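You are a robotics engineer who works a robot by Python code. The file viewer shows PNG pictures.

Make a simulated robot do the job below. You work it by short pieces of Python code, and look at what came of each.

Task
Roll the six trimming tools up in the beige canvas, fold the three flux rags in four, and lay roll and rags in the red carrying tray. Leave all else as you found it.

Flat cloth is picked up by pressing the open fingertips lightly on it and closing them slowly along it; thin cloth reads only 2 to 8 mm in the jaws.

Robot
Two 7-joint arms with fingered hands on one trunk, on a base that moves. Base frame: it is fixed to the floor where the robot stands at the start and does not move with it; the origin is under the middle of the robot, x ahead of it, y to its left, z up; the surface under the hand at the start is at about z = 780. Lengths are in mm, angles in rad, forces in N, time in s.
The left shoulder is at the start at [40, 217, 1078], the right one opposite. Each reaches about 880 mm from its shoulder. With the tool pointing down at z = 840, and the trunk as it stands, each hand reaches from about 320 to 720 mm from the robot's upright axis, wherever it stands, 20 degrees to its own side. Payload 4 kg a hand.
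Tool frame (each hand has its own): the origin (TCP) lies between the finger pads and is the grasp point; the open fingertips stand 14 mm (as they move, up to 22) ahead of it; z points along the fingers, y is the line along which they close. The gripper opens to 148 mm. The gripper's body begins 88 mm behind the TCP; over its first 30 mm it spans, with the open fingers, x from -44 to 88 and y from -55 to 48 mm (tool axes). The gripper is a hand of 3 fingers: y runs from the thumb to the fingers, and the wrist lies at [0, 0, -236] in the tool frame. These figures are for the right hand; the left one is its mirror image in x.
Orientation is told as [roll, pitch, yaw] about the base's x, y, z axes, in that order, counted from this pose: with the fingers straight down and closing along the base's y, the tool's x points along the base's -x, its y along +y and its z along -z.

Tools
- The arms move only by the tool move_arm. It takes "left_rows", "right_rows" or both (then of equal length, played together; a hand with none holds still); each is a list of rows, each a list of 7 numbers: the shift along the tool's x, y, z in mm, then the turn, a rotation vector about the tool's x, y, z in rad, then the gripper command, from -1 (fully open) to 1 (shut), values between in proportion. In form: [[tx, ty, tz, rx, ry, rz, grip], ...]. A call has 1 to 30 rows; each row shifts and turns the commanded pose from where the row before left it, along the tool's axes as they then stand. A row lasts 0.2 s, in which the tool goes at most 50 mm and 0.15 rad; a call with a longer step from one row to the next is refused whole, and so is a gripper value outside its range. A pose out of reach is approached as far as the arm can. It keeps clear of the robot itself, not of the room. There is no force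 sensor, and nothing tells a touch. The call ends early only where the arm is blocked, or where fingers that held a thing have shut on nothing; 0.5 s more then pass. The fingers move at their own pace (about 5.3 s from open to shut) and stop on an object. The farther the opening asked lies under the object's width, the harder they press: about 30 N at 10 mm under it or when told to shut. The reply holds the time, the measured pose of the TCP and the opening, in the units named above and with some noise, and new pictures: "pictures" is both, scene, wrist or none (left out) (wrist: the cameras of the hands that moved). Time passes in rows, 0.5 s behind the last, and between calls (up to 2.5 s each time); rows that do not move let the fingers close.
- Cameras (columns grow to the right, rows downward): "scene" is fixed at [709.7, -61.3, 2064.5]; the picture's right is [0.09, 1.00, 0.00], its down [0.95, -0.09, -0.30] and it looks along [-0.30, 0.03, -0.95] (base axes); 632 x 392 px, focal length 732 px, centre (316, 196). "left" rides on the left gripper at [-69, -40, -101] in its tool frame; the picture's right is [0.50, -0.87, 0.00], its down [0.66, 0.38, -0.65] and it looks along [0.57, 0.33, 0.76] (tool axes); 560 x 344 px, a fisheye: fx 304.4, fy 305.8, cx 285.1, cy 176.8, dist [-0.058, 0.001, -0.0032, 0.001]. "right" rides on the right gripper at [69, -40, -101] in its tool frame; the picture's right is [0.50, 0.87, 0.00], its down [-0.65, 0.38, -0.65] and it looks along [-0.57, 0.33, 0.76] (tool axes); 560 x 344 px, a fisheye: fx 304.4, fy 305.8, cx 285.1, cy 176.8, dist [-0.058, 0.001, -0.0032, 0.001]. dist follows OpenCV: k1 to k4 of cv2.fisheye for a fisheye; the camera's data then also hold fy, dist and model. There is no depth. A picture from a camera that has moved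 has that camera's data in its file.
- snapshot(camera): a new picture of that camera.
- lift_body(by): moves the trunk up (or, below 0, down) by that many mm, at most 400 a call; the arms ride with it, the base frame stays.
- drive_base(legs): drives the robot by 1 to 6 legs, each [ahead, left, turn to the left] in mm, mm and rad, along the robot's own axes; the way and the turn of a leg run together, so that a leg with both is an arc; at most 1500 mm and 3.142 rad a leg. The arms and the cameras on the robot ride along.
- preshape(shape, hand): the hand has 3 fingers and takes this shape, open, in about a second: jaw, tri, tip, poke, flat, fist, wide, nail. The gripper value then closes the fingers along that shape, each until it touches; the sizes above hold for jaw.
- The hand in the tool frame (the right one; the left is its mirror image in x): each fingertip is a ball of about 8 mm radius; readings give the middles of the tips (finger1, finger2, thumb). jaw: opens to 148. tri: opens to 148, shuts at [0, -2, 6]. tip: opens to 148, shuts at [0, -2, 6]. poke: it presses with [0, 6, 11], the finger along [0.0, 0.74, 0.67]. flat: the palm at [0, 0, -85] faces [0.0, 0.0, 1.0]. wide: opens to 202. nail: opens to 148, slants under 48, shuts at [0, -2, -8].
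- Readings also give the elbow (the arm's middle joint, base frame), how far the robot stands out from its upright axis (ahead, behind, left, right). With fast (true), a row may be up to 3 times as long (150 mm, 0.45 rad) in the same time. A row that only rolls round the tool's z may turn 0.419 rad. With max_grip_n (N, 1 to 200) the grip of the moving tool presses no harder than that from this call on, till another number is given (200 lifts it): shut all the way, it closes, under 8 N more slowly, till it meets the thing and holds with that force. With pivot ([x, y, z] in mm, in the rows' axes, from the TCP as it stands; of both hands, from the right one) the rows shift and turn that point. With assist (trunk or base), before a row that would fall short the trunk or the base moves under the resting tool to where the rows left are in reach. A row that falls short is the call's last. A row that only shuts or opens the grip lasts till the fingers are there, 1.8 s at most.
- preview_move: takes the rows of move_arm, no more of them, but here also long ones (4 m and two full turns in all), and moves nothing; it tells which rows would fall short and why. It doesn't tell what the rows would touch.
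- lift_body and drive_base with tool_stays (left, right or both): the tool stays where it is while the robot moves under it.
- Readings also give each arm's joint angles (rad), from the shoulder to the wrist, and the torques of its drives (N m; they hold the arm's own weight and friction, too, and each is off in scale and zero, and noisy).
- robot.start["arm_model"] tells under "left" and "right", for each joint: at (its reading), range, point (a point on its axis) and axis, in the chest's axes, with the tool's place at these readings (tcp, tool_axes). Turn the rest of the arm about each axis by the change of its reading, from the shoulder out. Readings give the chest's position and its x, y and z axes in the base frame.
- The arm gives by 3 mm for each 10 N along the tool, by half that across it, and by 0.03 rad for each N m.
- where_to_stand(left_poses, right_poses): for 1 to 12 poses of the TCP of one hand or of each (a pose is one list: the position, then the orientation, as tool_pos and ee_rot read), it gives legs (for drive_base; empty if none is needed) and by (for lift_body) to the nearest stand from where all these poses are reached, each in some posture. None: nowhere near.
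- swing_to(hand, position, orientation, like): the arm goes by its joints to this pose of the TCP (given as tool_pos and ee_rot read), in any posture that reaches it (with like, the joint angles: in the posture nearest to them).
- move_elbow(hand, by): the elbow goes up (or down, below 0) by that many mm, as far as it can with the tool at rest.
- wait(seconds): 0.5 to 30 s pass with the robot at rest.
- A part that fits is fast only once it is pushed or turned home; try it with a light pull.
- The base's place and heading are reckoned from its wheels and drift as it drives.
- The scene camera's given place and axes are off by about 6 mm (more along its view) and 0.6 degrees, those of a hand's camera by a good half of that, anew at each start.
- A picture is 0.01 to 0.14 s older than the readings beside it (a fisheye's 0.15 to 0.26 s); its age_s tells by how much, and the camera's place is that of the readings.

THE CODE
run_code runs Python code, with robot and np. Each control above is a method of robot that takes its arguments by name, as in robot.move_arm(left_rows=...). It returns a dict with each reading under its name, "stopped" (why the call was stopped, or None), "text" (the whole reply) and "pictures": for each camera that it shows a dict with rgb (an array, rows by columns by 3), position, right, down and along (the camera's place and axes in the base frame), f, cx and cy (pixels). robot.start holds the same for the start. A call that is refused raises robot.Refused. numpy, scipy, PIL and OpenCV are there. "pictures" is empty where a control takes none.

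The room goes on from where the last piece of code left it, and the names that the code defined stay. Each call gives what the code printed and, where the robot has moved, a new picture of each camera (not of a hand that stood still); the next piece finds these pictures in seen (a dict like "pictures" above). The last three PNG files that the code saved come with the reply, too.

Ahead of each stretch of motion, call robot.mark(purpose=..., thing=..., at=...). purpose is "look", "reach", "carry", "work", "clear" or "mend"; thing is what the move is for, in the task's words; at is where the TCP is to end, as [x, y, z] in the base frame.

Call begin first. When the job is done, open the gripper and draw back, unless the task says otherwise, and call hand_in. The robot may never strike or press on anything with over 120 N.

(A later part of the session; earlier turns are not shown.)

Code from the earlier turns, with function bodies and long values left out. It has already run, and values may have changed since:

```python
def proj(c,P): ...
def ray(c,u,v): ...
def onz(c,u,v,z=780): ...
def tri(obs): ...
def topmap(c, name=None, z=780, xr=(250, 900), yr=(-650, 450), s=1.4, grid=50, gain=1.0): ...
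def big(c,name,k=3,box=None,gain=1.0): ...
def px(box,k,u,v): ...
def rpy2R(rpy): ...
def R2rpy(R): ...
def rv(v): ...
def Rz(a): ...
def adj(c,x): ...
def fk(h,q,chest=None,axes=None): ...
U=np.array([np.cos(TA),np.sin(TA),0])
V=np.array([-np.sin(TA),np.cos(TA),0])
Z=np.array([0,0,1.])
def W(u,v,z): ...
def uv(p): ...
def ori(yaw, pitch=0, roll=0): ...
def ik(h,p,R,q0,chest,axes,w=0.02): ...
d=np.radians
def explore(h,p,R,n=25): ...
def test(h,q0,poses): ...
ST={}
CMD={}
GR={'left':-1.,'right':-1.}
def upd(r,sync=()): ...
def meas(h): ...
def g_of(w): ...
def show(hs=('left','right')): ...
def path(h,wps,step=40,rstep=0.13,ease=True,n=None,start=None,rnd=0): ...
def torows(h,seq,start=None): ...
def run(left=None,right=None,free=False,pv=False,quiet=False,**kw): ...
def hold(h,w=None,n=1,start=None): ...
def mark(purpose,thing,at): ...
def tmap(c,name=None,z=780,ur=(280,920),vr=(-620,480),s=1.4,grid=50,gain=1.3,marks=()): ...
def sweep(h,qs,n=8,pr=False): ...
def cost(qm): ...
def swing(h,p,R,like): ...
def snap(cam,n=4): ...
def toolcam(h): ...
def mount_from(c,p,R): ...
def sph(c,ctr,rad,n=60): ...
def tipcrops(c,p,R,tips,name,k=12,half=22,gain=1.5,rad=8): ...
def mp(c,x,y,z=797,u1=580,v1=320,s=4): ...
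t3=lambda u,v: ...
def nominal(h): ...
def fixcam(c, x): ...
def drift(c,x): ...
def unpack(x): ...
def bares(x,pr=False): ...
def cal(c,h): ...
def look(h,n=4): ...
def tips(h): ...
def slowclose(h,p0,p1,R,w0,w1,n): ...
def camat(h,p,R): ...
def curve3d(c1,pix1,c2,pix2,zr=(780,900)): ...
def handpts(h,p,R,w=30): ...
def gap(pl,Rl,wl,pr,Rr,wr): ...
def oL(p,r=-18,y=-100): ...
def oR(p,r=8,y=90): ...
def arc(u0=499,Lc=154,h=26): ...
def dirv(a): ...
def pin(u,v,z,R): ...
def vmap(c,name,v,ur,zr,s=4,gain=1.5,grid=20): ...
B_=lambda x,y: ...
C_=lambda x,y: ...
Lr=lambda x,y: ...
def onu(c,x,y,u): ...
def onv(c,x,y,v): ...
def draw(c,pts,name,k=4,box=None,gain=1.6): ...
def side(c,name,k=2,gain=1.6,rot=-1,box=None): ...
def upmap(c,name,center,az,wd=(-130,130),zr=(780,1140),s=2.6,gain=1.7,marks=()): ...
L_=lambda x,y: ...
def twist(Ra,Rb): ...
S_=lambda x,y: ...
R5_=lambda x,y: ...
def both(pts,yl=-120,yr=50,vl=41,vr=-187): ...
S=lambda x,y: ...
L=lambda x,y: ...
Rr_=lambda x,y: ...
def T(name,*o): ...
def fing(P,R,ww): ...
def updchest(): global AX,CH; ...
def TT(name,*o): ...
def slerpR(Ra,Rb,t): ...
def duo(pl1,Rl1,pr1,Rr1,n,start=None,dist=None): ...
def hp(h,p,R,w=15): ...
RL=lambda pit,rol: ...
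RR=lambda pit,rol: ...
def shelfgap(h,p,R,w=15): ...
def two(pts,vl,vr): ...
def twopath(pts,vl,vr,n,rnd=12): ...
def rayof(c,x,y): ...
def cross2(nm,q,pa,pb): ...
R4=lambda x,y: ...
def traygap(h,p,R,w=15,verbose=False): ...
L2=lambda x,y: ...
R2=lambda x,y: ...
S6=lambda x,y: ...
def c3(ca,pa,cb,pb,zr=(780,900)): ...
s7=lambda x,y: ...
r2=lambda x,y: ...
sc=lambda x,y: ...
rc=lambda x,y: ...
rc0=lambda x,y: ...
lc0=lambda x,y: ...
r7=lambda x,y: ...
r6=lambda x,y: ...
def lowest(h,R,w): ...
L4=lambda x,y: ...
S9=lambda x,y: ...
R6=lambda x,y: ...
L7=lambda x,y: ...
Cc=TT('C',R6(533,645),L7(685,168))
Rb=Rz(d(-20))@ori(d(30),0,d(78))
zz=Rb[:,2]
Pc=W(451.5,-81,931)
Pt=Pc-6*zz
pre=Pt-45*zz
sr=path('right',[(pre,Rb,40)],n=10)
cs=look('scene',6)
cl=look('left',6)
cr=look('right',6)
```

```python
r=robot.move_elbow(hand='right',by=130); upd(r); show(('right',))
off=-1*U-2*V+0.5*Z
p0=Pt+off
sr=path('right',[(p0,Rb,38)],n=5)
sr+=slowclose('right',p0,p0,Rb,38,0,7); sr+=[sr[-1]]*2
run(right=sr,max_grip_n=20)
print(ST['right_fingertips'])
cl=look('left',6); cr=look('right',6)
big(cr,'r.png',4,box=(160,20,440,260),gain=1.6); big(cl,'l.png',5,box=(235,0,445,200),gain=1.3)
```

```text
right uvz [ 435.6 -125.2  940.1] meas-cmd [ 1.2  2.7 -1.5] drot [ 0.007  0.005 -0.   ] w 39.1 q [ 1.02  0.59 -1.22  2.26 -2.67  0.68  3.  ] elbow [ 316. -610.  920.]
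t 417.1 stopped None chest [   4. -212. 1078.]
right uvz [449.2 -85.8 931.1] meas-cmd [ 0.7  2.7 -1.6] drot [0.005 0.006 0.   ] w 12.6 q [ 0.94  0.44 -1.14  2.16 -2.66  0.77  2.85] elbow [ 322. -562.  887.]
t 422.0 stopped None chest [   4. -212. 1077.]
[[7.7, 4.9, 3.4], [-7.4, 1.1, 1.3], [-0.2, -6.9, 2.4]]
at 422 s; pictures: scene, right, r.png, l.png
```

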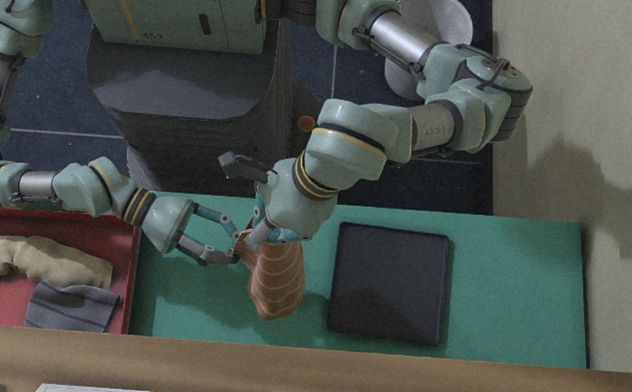

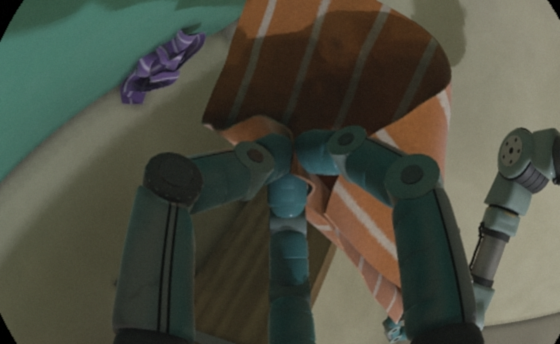

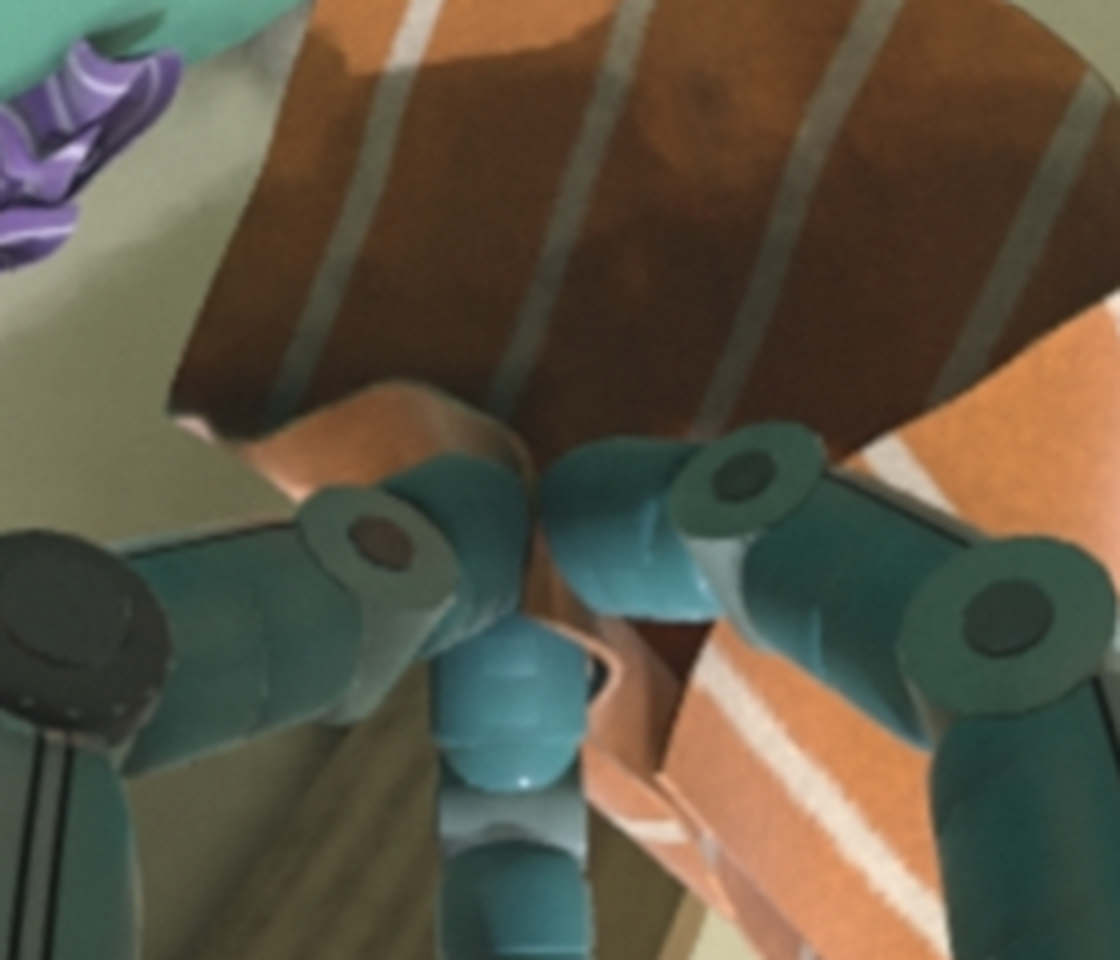

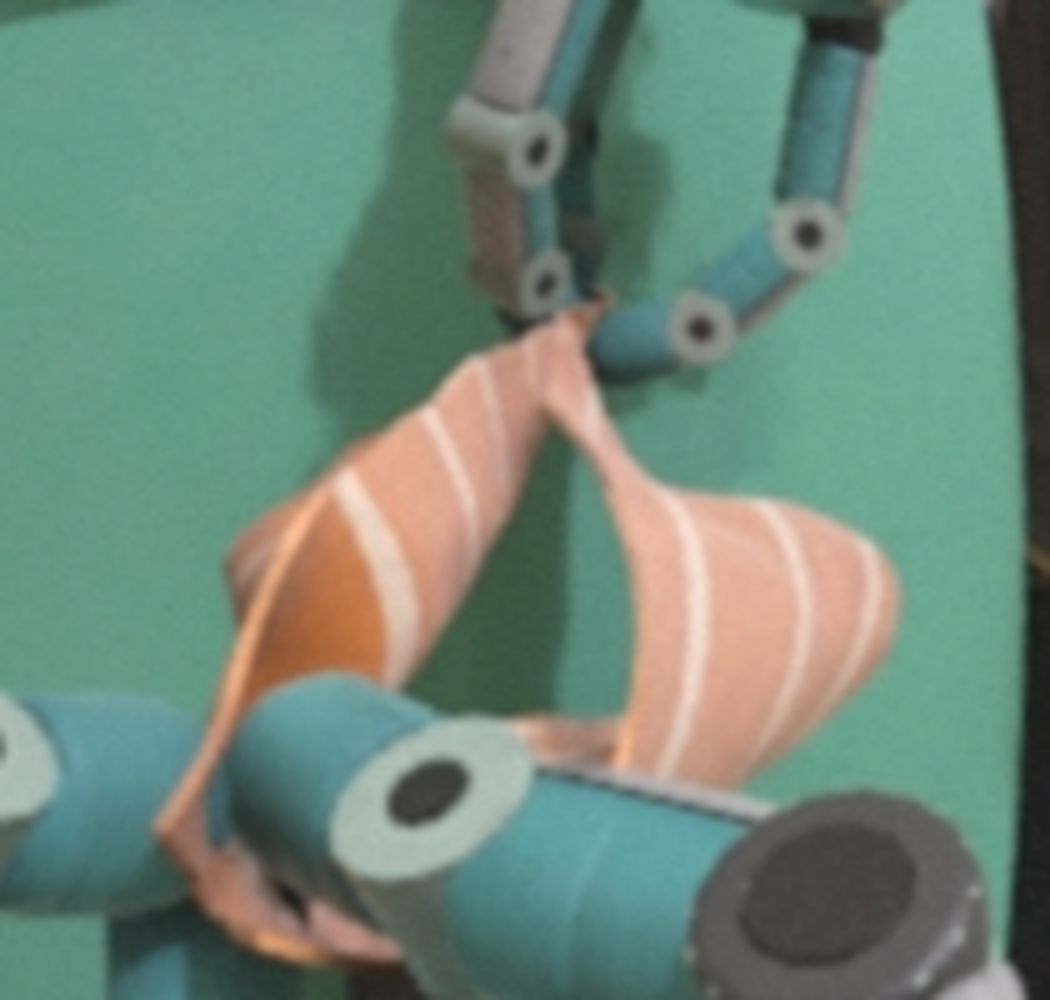

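```python
RLo=lambda pit,rol,yaw=-90: ori(d(yaw),d(pit),d(rol))
RRo=lambda pit,rol,yaw=30: ori(d(yaw),d(pit),d(rol))
sl,sr=duo(W(490,36,1135),RLo(12,-38),W(490,-202,1135),RRo(12,14),16)
print([int(np.linalg.norm(l[0]-r_[0])) for l,r_ in zip(sl,sr)])
print([(int(l[0][2]),int(r_[0][2])) for l,r_ in zip(sl,sr)])
print(min(shelfgap('left',*x[:2]) for x in sl),min(shelfgap('right',*x[:2]) for x in sr))
test('left',ST['left_joint angles'],[(str(i),sl[i][0],sl[i][1]) for i in (5,10,15)])
test('right',ST['right_joint angles'],[(str(i),sr[i][0],sr[i][1]) for i in (2,5,10,15)])
run(left=sl,right=sr,pv=True)
```

```text
[241, 241, 241, 241, 240, 240, 240, 239, 239, 239, 238, 238, 238, 238, 238, 238]
[(1169, 939), (1174, 948), (1180, 959), (1185, 971), (1188, 986), (1188, 1001), (1185, 1017), (1180, 1033), (1171, 1050), (1162, 1066), (1154, 1081), (1147, 1095), (1141, 1108), (1138, 1119), (1136, 1128), (1135, 1135)]
94 94
5                      [ 2.03  0.86 -1.22  1.5   2.83 -2.17  1.93] err 0.0 0.0 elbow [ 267.  265. 1202.] wrist [ 429.  136. 1389.]
10                     [ 1.87  0.97 -1.11  1.52  2.79 -2.11  1.69] err 0.0 0.0 elbow [ 255.  292. 1158.] wrist [ 435.  186. 1344.]
15                     [ 1.77  0.97 -1.04  1.58  2.72 -2.01  1.57] err 0.0 0.0 elbow [ 261.  292. 1136.] wrist [ 441.  178. 1317.]
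2                      [ 1.14  0.49 -1.17  2.17 -2.48  0.9   2.79] err 0.0 0.0 elbow [ 347. -575.  950.] wrist [ 380. -312. 1040.]
5                      [ 1.42  0.5  -1.2   2.1  -2.21  1.12  2.61] err 0.0 0.0 elbow [ 370. -577. 1040.] wrist [ 396. -313. 1129.]
10                     [ 1.84  0.41 -1.28  1.78 -1.89  1.6   2.13] err 0.0 0.0 elbow [ 369. -545. 1181.] wrist [ 424. -289. 1279.]
15                     [ 2.1   0.29 -1.45  1.48 -1.82  1.91  1.73] err 0.0 0.0 elbow [ 344. -502. 1264.] wrist [ 441. -258. 1359.]
16 rows; every row is in reach
left fingertips at the last pose, as now bent (base frame): [[494.0, -49.0, 1137.0], [496.0, -40.0, 1130.0], [481.0, -45.0, 1130.0]]
right fingertips at the last pose, as now bent (base frame): [[445.0, -275.0, 1128.0], [460.0, -274.0, 1134.0], [457.0, -284.0, 1130.0]]
at 422 s; pictures: scene
```

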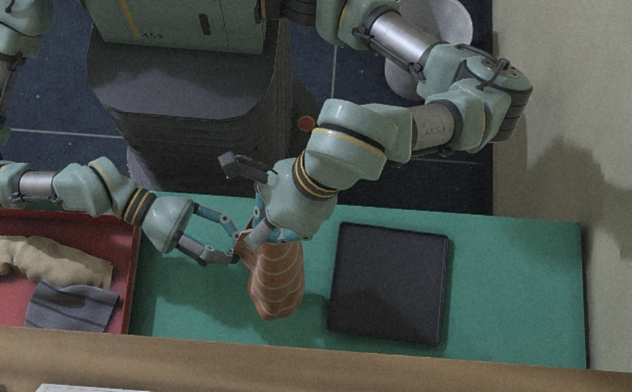

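```python
mark('work','orange flux rag: spread',W(490,-202,1135))
sl,sr=duo(W(490,36,1120),RLo(12,-38),W(490,-202,1120),RRo(12,14),16)
run(left=sl,right=sr)
print(ST['left_fingertips'],ST['right_fingertips'])
```

```text
left uvz [ 491.5   36.7 1119.3] meas-cmd [ 1.5  0.7 -0.7] drot [-0.005  0.004  0.01 ] w 14.4 q [ 1.72  0.99 -1.    1.64  2.69 -1.98  1.58] elbow [ 257.  295. 1125.]
right uvz [ 491.9 -199.9 1118.6] meas-cmd [ 1.9  2.1 -1.4] drot [0.005 0.009 0.003] w 12.6 q [ 2.07  0.29 -1.42  1.52 -1.85  1.92  1.76] elbow [ 351. -507. 1252.]
t 425.8 stopped None chest [   4. -211. 1076.]
[[-5.9, 4.5, 2.4], [5.8, 5.2, 2.0], [0.3, -9.7, 2.7]] [[6.9, 4.1, 3.2], [-7.4, 1.1, 1.3], [-0.2, -6.9, 2.4]]
at 426 s; pictures: scene, right, left
```

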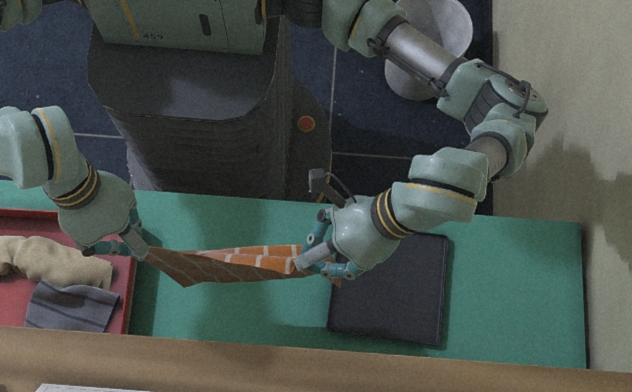

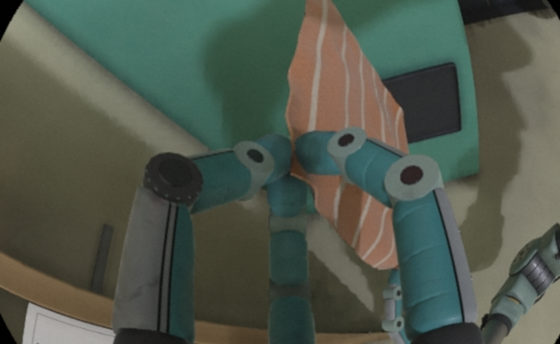

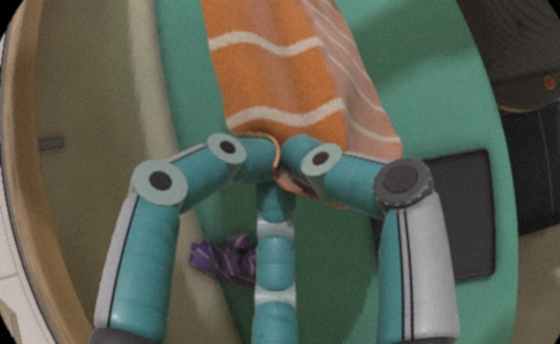

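```python
cs=look('scene',4); cl=look('left',4); cr=look('right',4)
big(cs,'s.png',5,box=(110,180,370,350),gain=1.6); big(cr,'r.png',2,gain=1.5); big(cl,'l.png',2,gain=1.3)
```

```text
at 429 s; pictures: s.png, r.png, l.png
```

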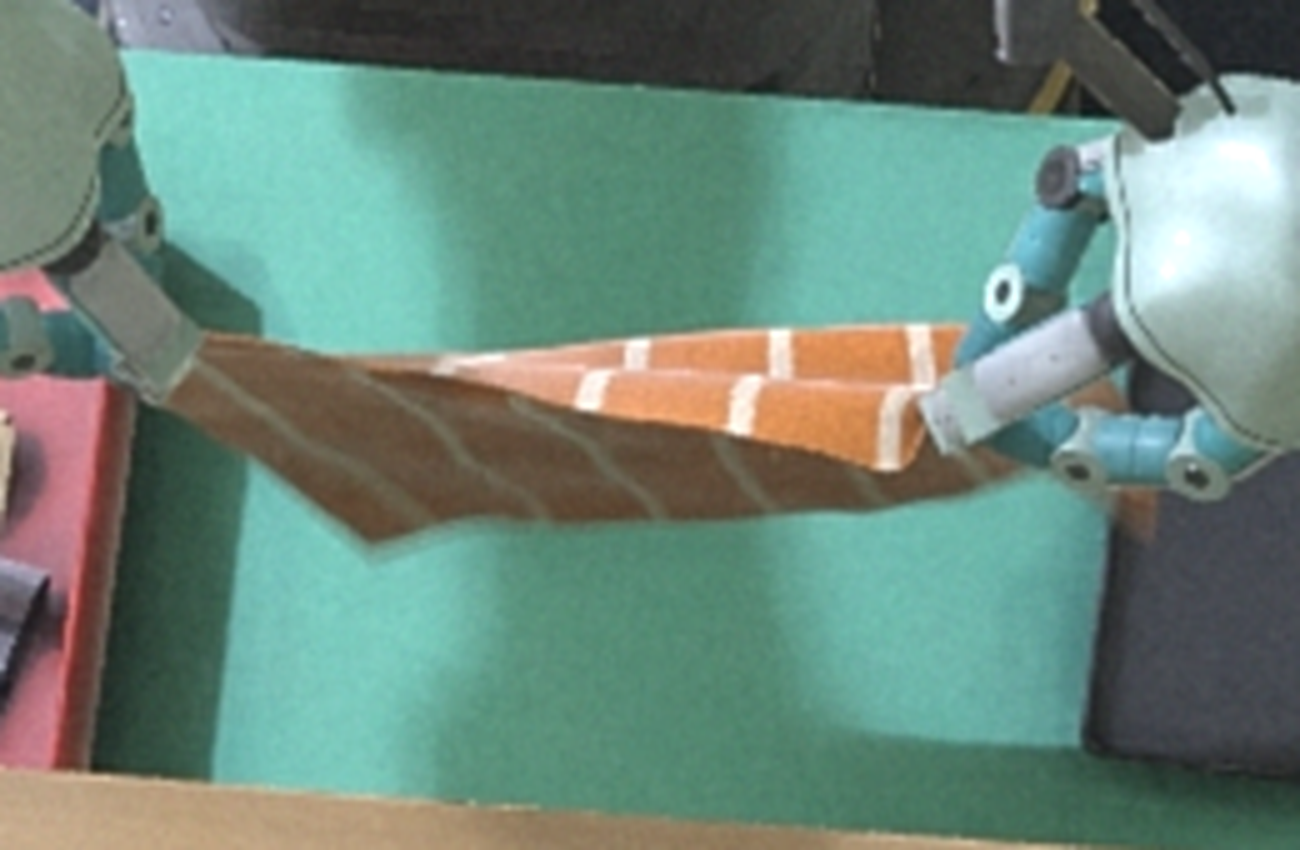

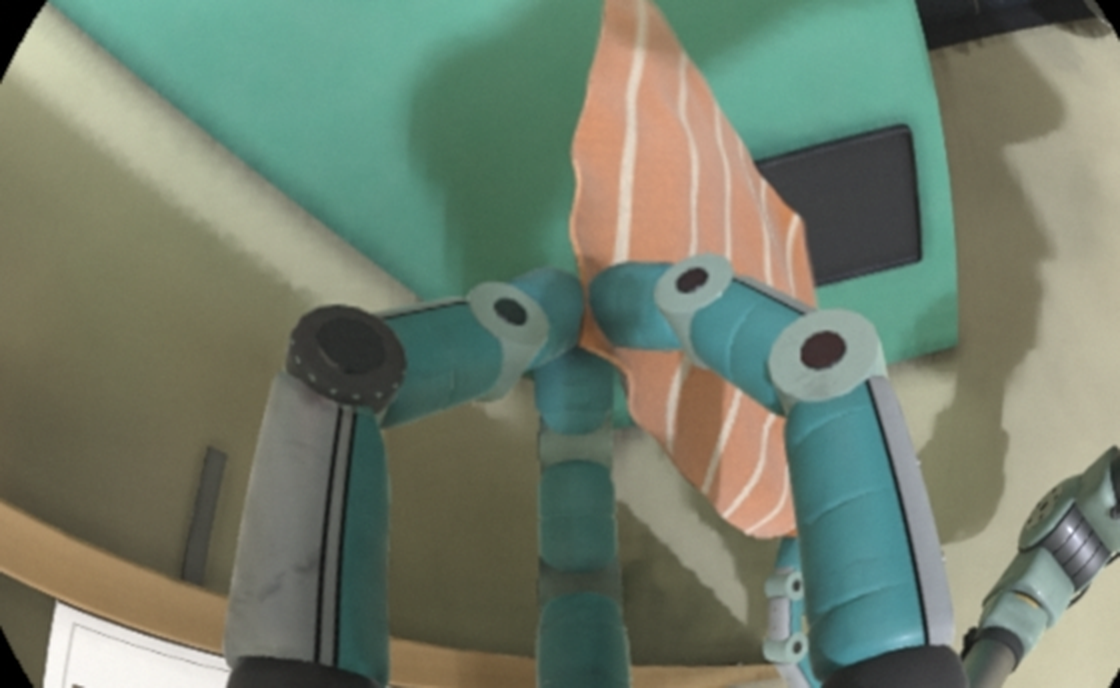

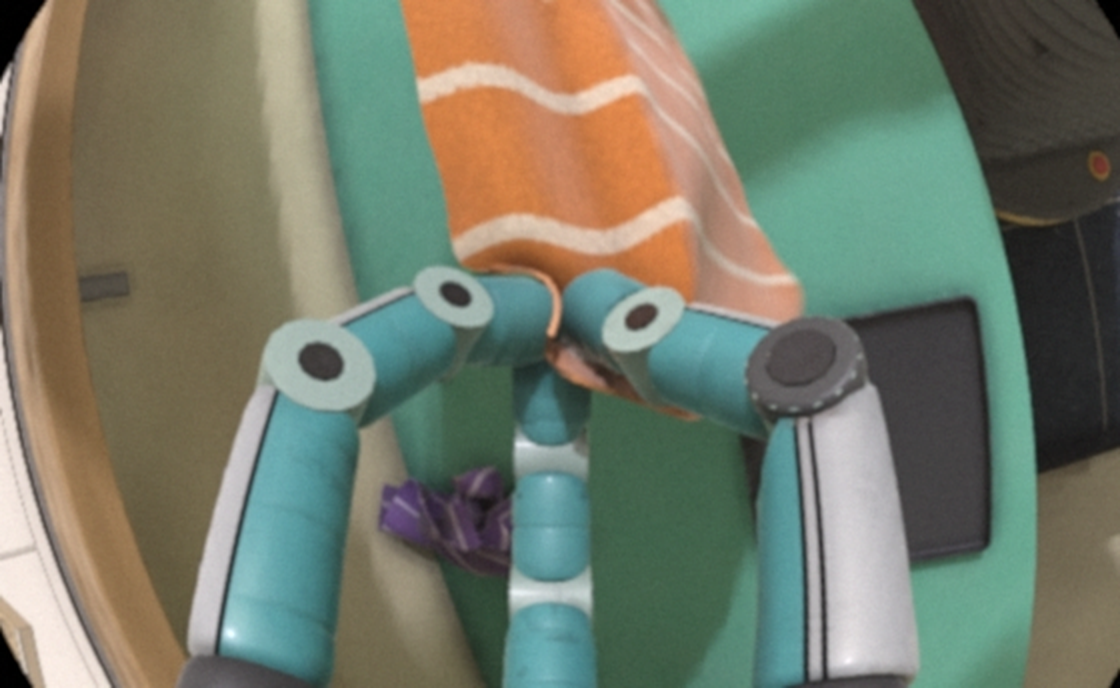

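```python
S5=lambda x,y:(cs,110+x/5-0.5,180+y/5-0.5); rc=lambda x,y:(cr,*r2(x,y)); lc=lambda x,y:(cl,*r2(x,y))
TT('BL',S5(1150,540),rc(803,217))
print([np.round(uv(onz(*S5(370,548),z_))) for z_ in (850,865,880)],[np.round(uv(onz(*S5(1150,540),z_))) for z_ in (850,865,880)])
TT('s7 bottom',S5(435,522),rc(643,0))
TT('s6 bottom',S5(545,520),rc(682,52)); TT('s5 bottom',S5(665,520),rc(715,105)); TT('s4 bottom',S5(775,512),rc(741,143))
TT('s4 top',S5(592,408),lc(418,92)) ; TT('s3 top',S5(740,435),lc(418,92)); TT('s2 top',S5(888,468),lc(457,250))
print([np.round(uv(onz(*S5(*p),1120))) for p in [(200,360),(350,370),(445,368),(592,408),(740,435),(888,468)]])
```

```text
BL [467.7  91.7 843.2] [4.8 4.8]
[array([ 496., -170.,  850.]), array([ 499., -167.,  865.]), array([ 501., -164.,  880.])] [array([474.,  90., 850.]), array([477.,  90., 865.]), array([480.,  89., 880.])]
s7 bottom [ 490.1 -148.1  863.8] [2. 2.]
s6 bottom [ 486.5 -109.9  871.4] [0.3 0.3]
s5 bottom [484.2 -69.4 878.5] [0.4 0.4]
s4 bottom [479.7 -33.9 879.8] [0.2 0.2]
s4 top [ 509.3  -51.4 1115.6] [17.2 17.2]
s3 top [ 507.   -27.  1125.7] [0.9 0.9]
s2 top [ 511.6   11.7 1118.5] [1.1 1.1]
[array([ 497., -171., 1120.]), array([ 497., -131., 1120.]), array([ 494., -106., 1120.]), array([ 502.,  -66., 1120.]), array([ 506.,  -27., 1120.]), array([ 512.,   13., 1120.])]
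at 429 s; pictures: none, as the robot has not moved
```

```python
sl,sr=duo(W(535,40,1075),RLo(14,-72),W(535,-204,1075),RRo(22,10),9)
print(min(shelfgap('left',*x[:2]) for x in sl),min(shelfgap('right',*x[:2]) for x in sr))
test('left',ST['left_joint angles'],[(str(i),sl[i][0],sl[i][1]) for i in (4,8)])
assert min(shelfgap('right',*x[:2]) for x in sr)>20
mark('work','orange flux rag: first fold',W(535,-204,1075))
run(left=sl,right=sr)
print(ST['left_fingertips'],ST['right_fingertips'])
```

```text
67 70
4                      [ 1.41  1.04 -0.83  1.58  2.67 -1.66  1.27] err 0.0 0.0 elbow [ 243.  311. 1064.] wrist [ 462.  232. 1218.]
8                      [ 1.17  1.04 -0.71  1.52  2.74 -1.47  1.04] err 0.0 0.0 elbow [ 234.  311. 1020.] wrist [ 478.  258. 1146.]
left uvz [ 536.4   40.5 1074.4] meas-cmd [ 1.4  0.5 -0.6] drot [0.002 0.002 0.013] w 14.2 q [ 1.17  1.06 -0.7   1.55  2.73 -1.45  1.04] elbow [ 230.  312. 1022.]
right uvz [ 536.7 -201.4 1073.1] meas-cmd [ 1.7  2.6 -1.9] drot [0.005 0.005 0.004] w 12.6 q [ 2.01  0.28 -1.5   1.6  -2.03  1.79  1.87] elbow [ 363. -503. 1232.]
t 431.6 stopped None chest [   4. -211. 1076.]
[[-5.9, 4.5, 2.4], [5.2, 4.5, 2.5], [0.3, -9.7, 2.7]] [[6.9, 4.1, 3.2], [-7.4, 1.1, 1.3], [-0.2, -6.9, 2.4]]
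at 432 s; pictures: scene, right, left
```

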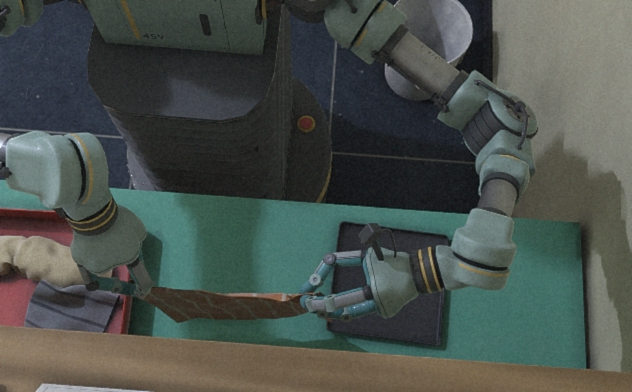

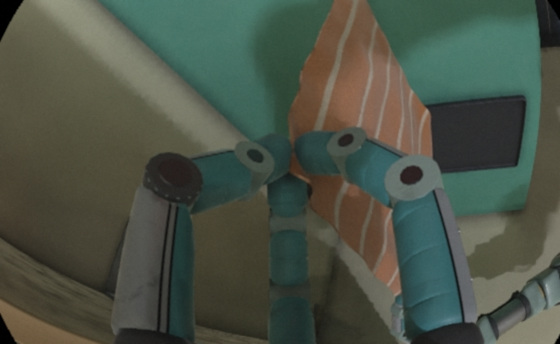

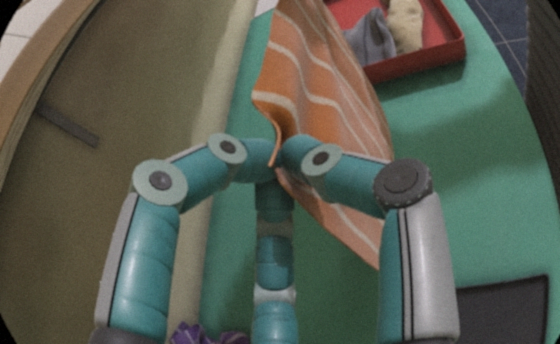

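```python
cs=look('scene',4); cl=look('left',4); cr=look('right',4)
big(cs,'s.png',5,box=(110,200,390,360),gain=1.6); big(cr,'r.png',2,gain=1.5); big(cl,'l.png',2,gain=1.3)
```

```text
at 432 s; pictures: s.png, r.png, l.png
```

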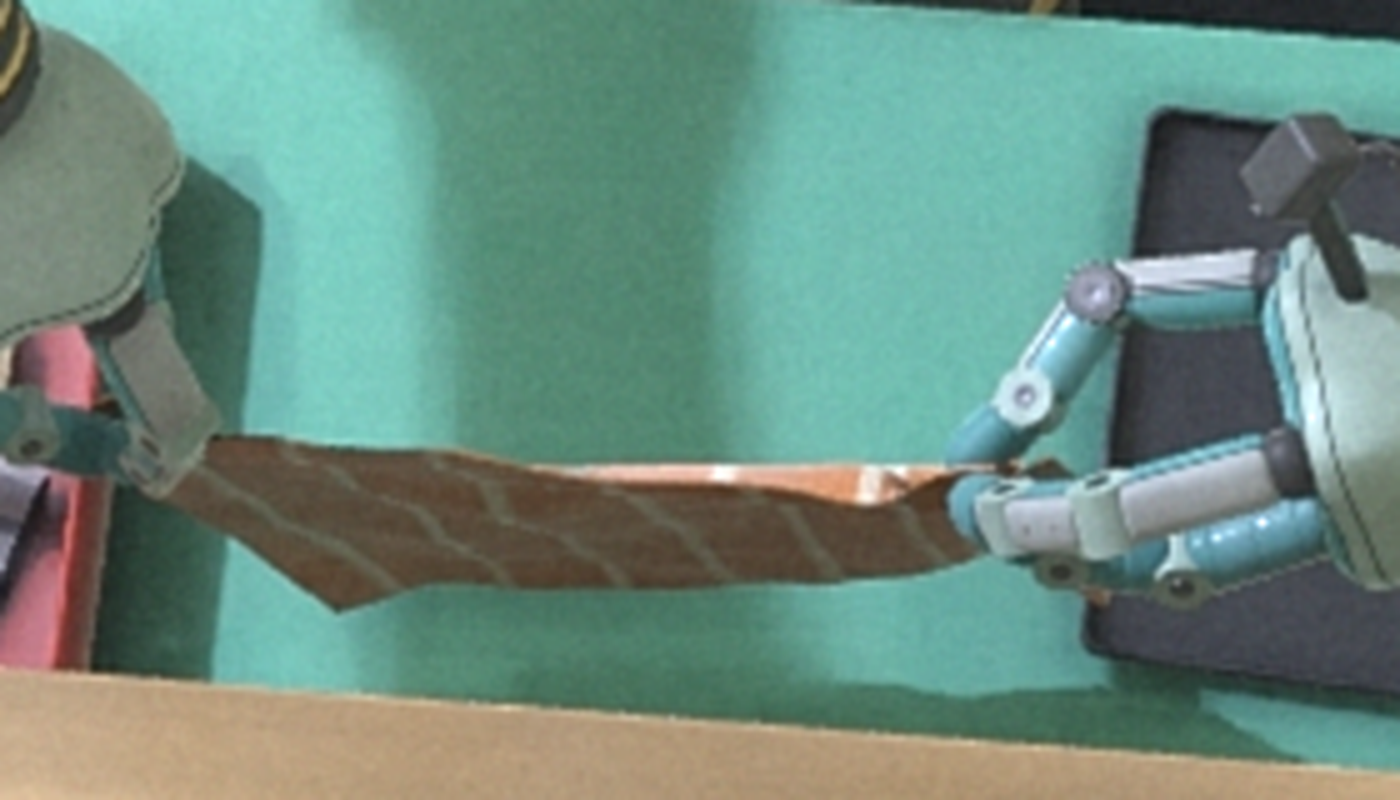

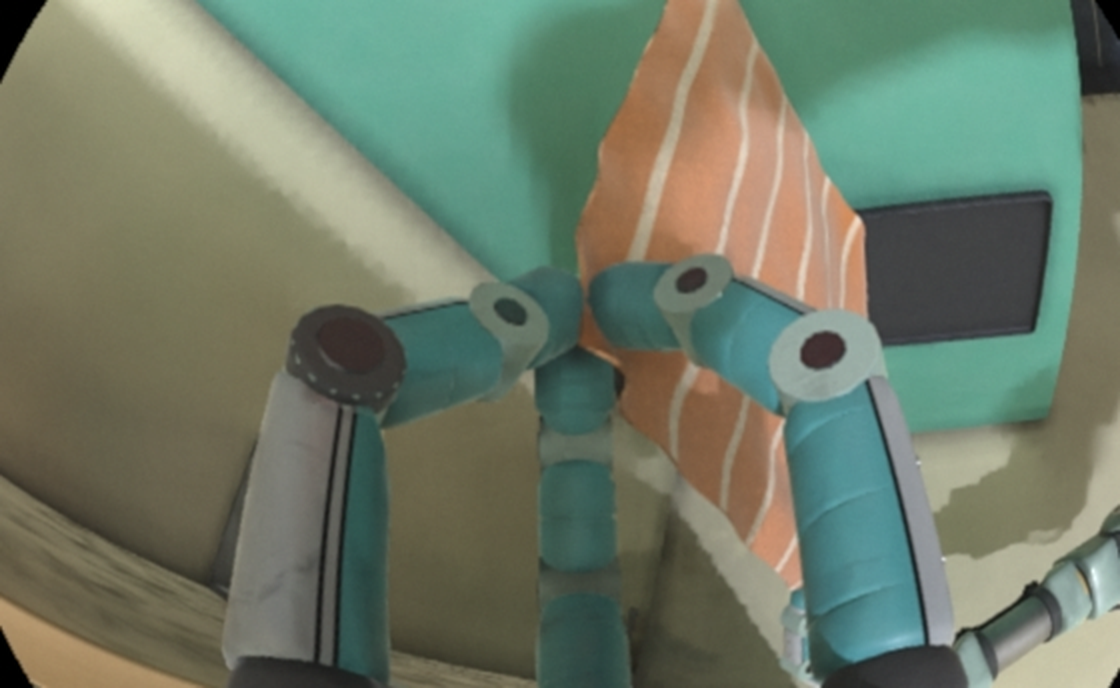

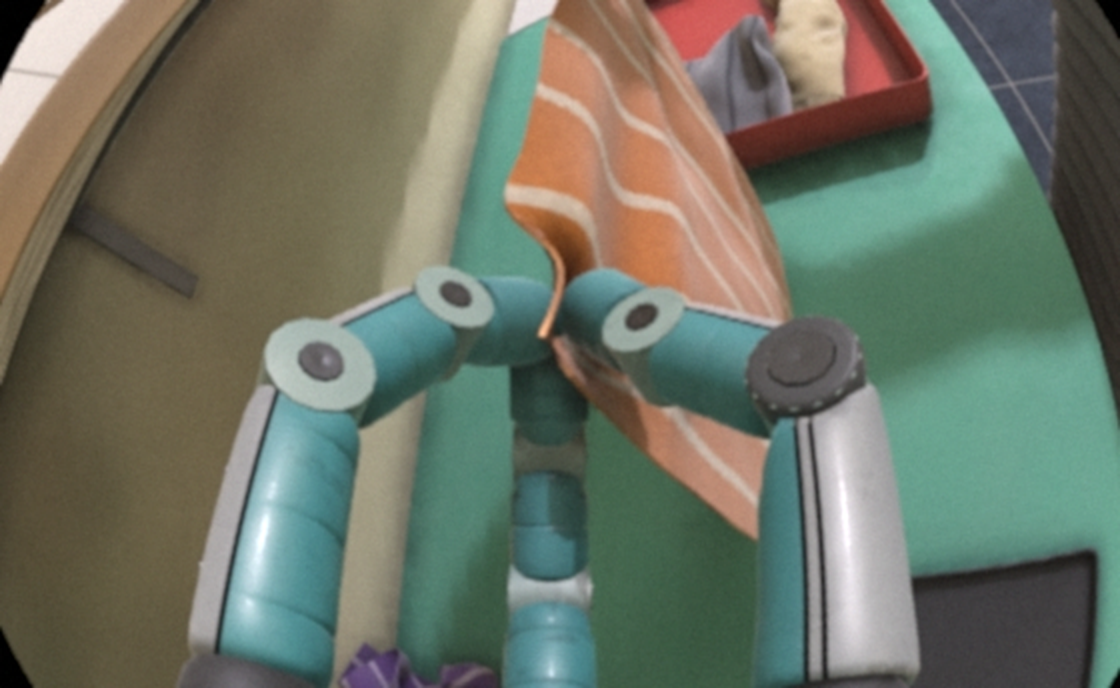

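```python
S5=lambda x,y:(cs,110+x/5-0.5,200+y/5-0.5)
TT('s6 bottom',S5(510,585),rc(754,38)); TT('s5 bottom',S5(628,588),rc(785,88)); TT('s4 bottom',S5(735,585),rc(806,130)); TT('s3 bottom',S5(840,578),rc(828,178))
print([np.round(uv(onz(*S5(340,608),z_))) for z_ in (805,820,835)],[np.round(uv(onz(*S5(1100,600),z_))) for z_ in (805,820,835)])
TT('BL',S5(1100,600),rc(866,222))
big(cs,'s.png',12,box=(290,280,360,335),gain=1.8)
big(cr,'r.png',8,box=(370,40,460,160),gain=1.4)
```

```text
s6 bottom [ 533.9 -122.4  819.4] [0. 0.]
s5 bottom [530.9 -82.1 818.4] [0.8 0.8]
s4 bottom [528.3 -46.3 819.1] [0.2 0.2]
s3 bottom [524.6 -10.4 829.2] [0.1 0.1]
[array([ 544., -181.,  805.]), array([ 546., -179.,  820.]), array([ 548., -176.,  835.])] [array([522.,  78., 805.]), array([524.,  78., 820.]), array([526.,  77., 835.])]
BL [516.4  79.1 788.8] [3. 3.]
at 432 s; pictures: s.png, r.png
```

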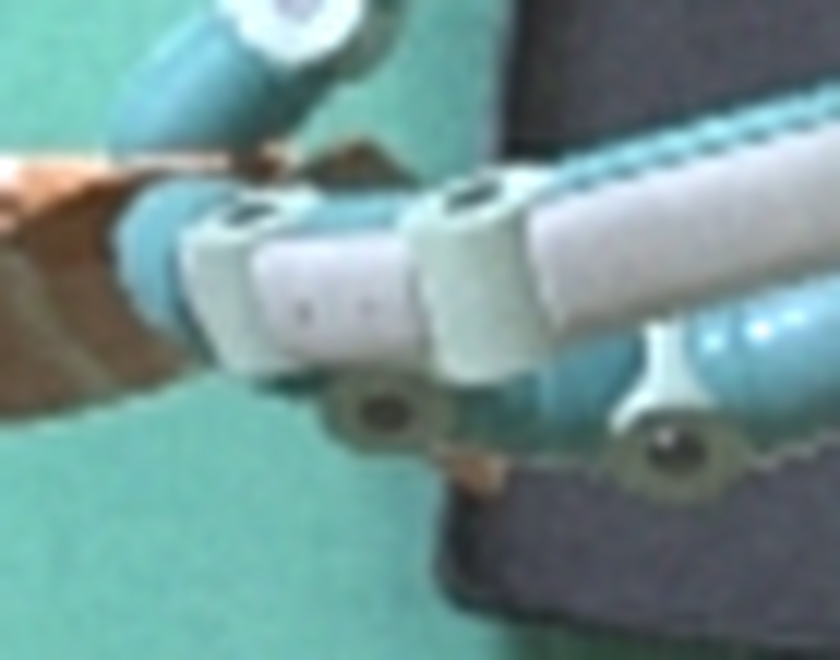

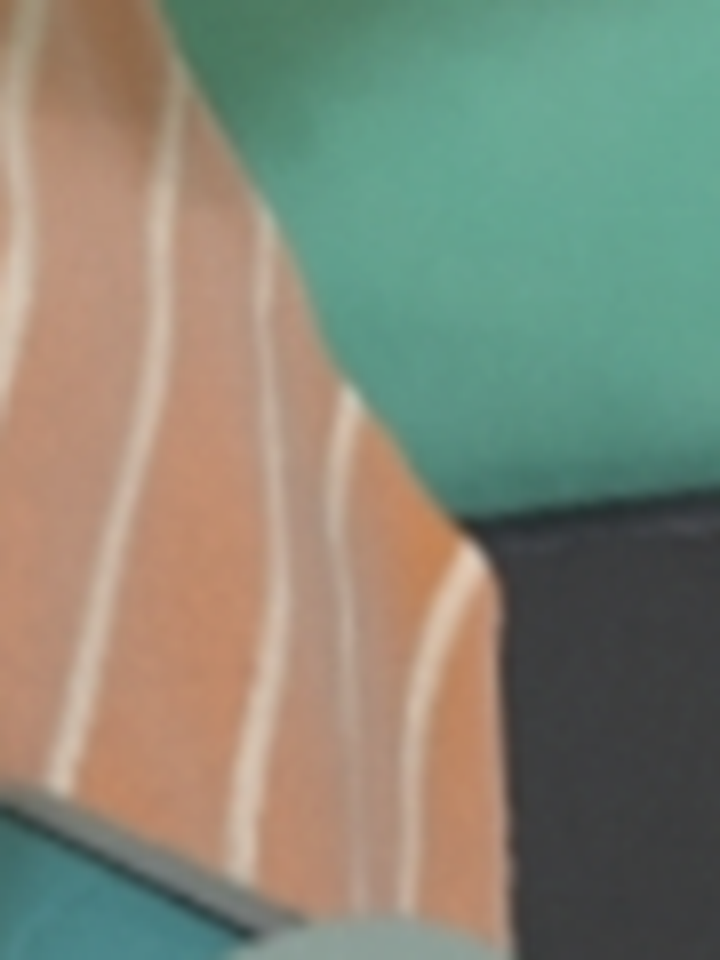

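```python
for r_,p_ in [(-72,-35),(-60,-35),(-55,-20),(-60,-55)]:
    print(r_,p_,[round(lowest('left',RLo(p_,r_),w_)) for w_ in (14,36)])
for r_,p_ in [(5,-12),(-3,-12),(-8,-15)]:
    print(r_,p_,[traygap('right',W(540,-203,812),RRo(p_,r_),w_) for w_ in (12,36)])
def multi(h,wps,ns):
    """piecewise path with given rows per leg, lightly smoothed"""
    out=[]; p0,R0_=CMD[h]
    for (p1,R1),n in zip(wps,ns):
        for i in range(1,n+1): out.append((p0+(p1-p0)*i/n,slerpR(R0_,R1,i/n),GR[h]))
        p0,R0_=p1,R1
    Ps=np.array([CMD[h][0]]+[o[0] for o in out]); Q=Ps.copy(); Q[1:-1]=0.2*Ps[:-2]+0.6*Ps[1:-1]+0.2*Ps[2:]
    return [(q,o[1],o[2]) for q,o in zip(Q[1:],out)]
wl=[(W(556,40,1032),RLo(16,-70)),(W(550,40,1010),RLo(18,-70)),(W(500,40,968),RLo(24,-70)),(W(420,40,892),RLo(20,-68))]
wr=[(W(556,-203,1057),RRo(22,8)),(W(549,-203,1035),RRo(22,8)),(W(494,-203,992),RRo(24,8)),(W(416,-203,916),RRo(18,6))]
ns=[4,3,4,6]
sl=multi('left',wl,ns); sr=multi('right',wr,ns)
print(min(shelfgap('left',*x[:2]) for x in sl),min(shelfgap('right',*x[:2]) for x in sr))
test('left',ST['left_joint angles'],[(str(i),sl[i][0],sl[i][1]) for i in (8,16)])
test('right',ST['right_joint angles'],[(str(i),sr[i][0],sr[i][1]) for i in (8,16)])
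run(left=sl,right=sr,pv=True)
```

```text
-72 -35 [-44, -49]
-60 -35 [-37, -41]
-55 -20 [-28, -33]
-60 -55 [-45, -49]
5 -12 [(12, 795), (7, 792)]
-3 -12 [(19, 795), (15, 793)]
-8 -15 [(22, 794), (17, 791)]
70 52
8                      [ 0.88  1.14 -0.65  1.73  2.55 -1.14  0.84] err 0.0 0.0 elbow [185. 330. 987.] wrist [ 441.  247. 1064.]
16                     [ 0.43  1.42 -0.67  2.03  2.7  -0.76  0.3 ] err 0.0 0.0 elbow [  91.  365. 1021.] wrist [339. 245. 975.]
8                      [ 1.92  0.3  -1.55  1.76 -2.14  1.75  2.02] err 0.0 0.0 elbow [ 373. -506. 1203.] wrist [ 429. -233. 1228.]
16                     [ 1.78  0.29 -1.59  2.14 -2.27  1.8   2.37] err 0.0 0.0 elbow [ 389. -502. 1153.] wrist [ 343. -226. 1139.]
17 rows; every row is in reach
left fingertips at the last pose, as now bent (base frame): [[426.0, -32.0, 897.0], [427.0, -28.0, 886.0], [413.0, -33.0, 889.0]]
right fingertips at the last pose, as now bent (base frame): [[373.0, -264.0, 909.0], [386.0, -262.0, 915.0], [383.0, -273.0, 913.0]]
at 432 s; pictures: scene
```

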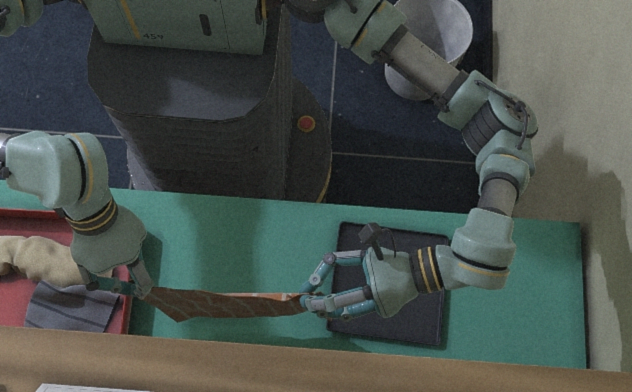

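```python
sl=path('left',[(W(556,40,1036),RLo(16,-70))],n=5); sr=path('right',[(W(556,-203,1061),RRo(22,8))],n=5)
run(left=sl,right=sr,quiet=True)
```

```text
at 434 s; pictures: scene, right, left
```

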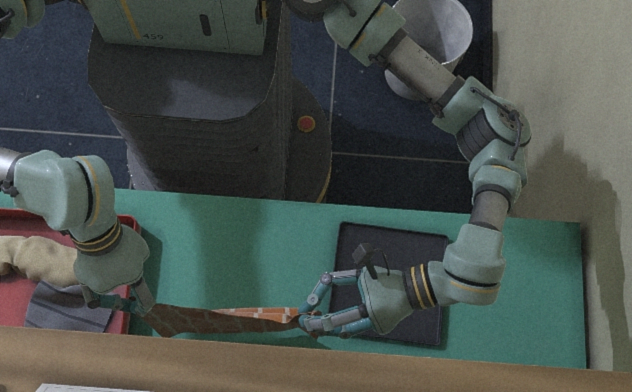

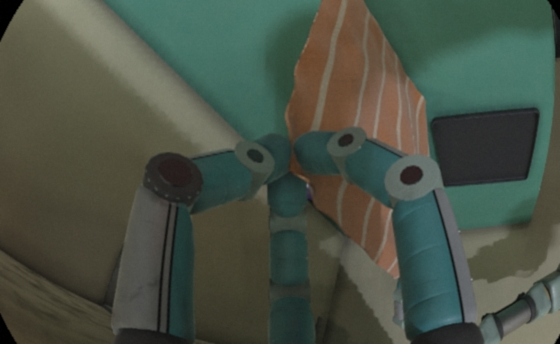

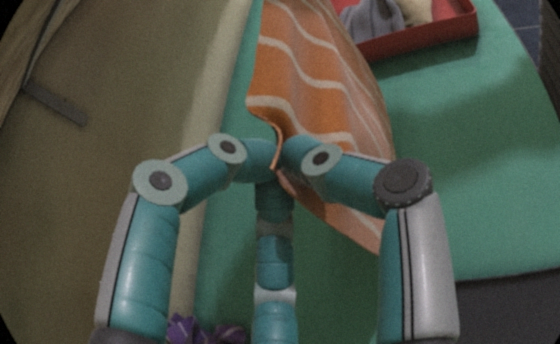

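```python
cs=look('scene',4); cl=look('left',4); cr=look('right',4)
tmap(cs,'t.png',z=800,ur=(440,600),vr=(-280,140),s=3.2,grid=20,gain=1.8); big(cr,'r.png',2,gain=1.5)
```

```text
at 435 s; pictures: t.png, r.png
```

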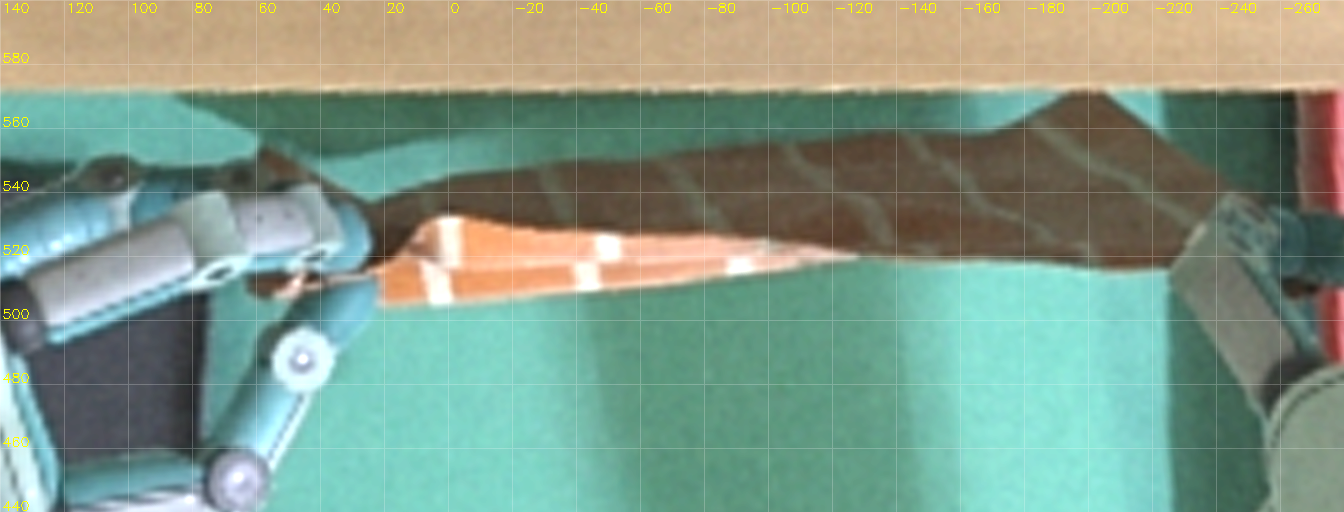

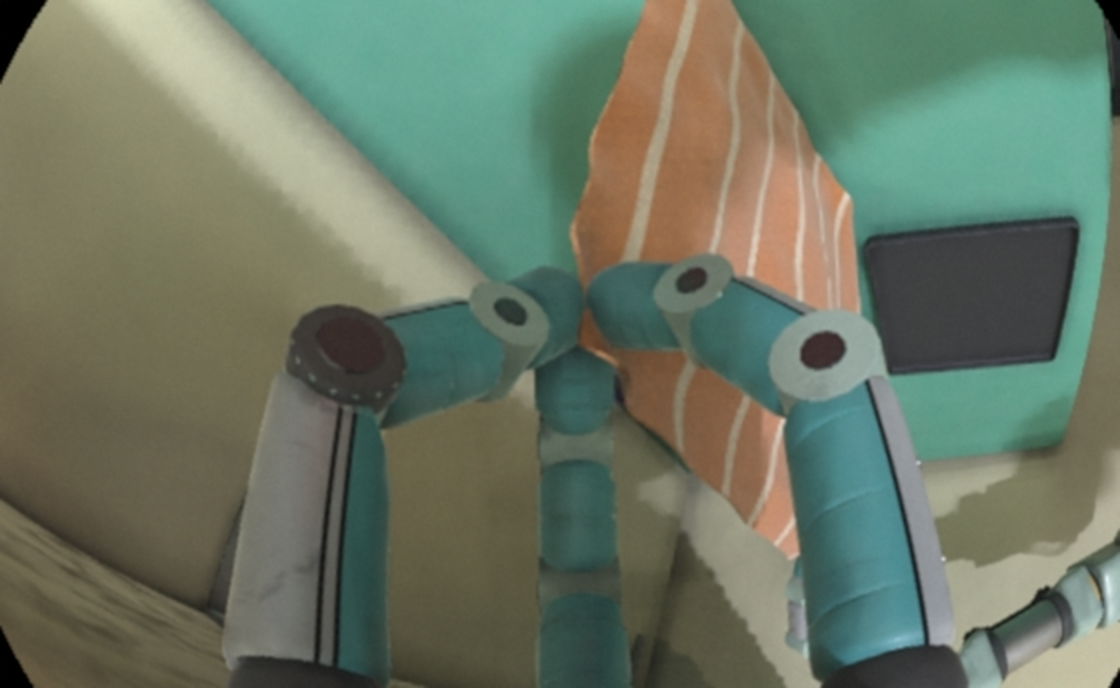

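```python
wl=[(W(562,38,1014),RLo(18,-70)),(W(500,40,978),RLo(26,-70)),(W(420,41,894),RLo(22,-68))]
wr=[(W(548,-204,1039),RRo(22,8)),(W(490,-203,1002),RRo(26,8)),(W(414,-202,918),RRo(20,6))]
ns=[3,4,7]
sl=multi('left',wl,ns); sr=multi('right',wr,ns)
mark('work','orange flux rag: first fold',W(414,-202,918))
run(left=sl,right=sr)
cs=look('scene',4); cl=look('left',4); cr=look('right',4)
tmap(cs,'t.png',z=783,ur=(340,600),vr=(-280,140),s=3.2,grid=20,gain=1.5); big(cr,'r.png',2,gain=1.5); big(cl,'l.png',2,gain=1.3)
```

```text
left uvz [420.8  39.5 893.5] meas-cmd [ 0.8 -1.5 -0.5] drot [-0.002 -0.     0.009] w 14.2 q [ 0.22  1.43 -0.45  2.08  2.65 -0.7   0.32] elbow [  80.  364. 1021.]
right uvz [ 415.1 -199.7  916.5] meas-cmd [ 1.1  2.3 -1.5] drot [0.007 0.003 0.009] w 12.6 q [ 1.8   0.27 -1.59  2.17 -2.3   1.8   2.41] elbow [ 390. -500. 1158.]
t 438.3 stopped None chest [   3. -211. 1076.]
at 439 s; pictures: scene, right, left, t.png, r.png, l.png
```

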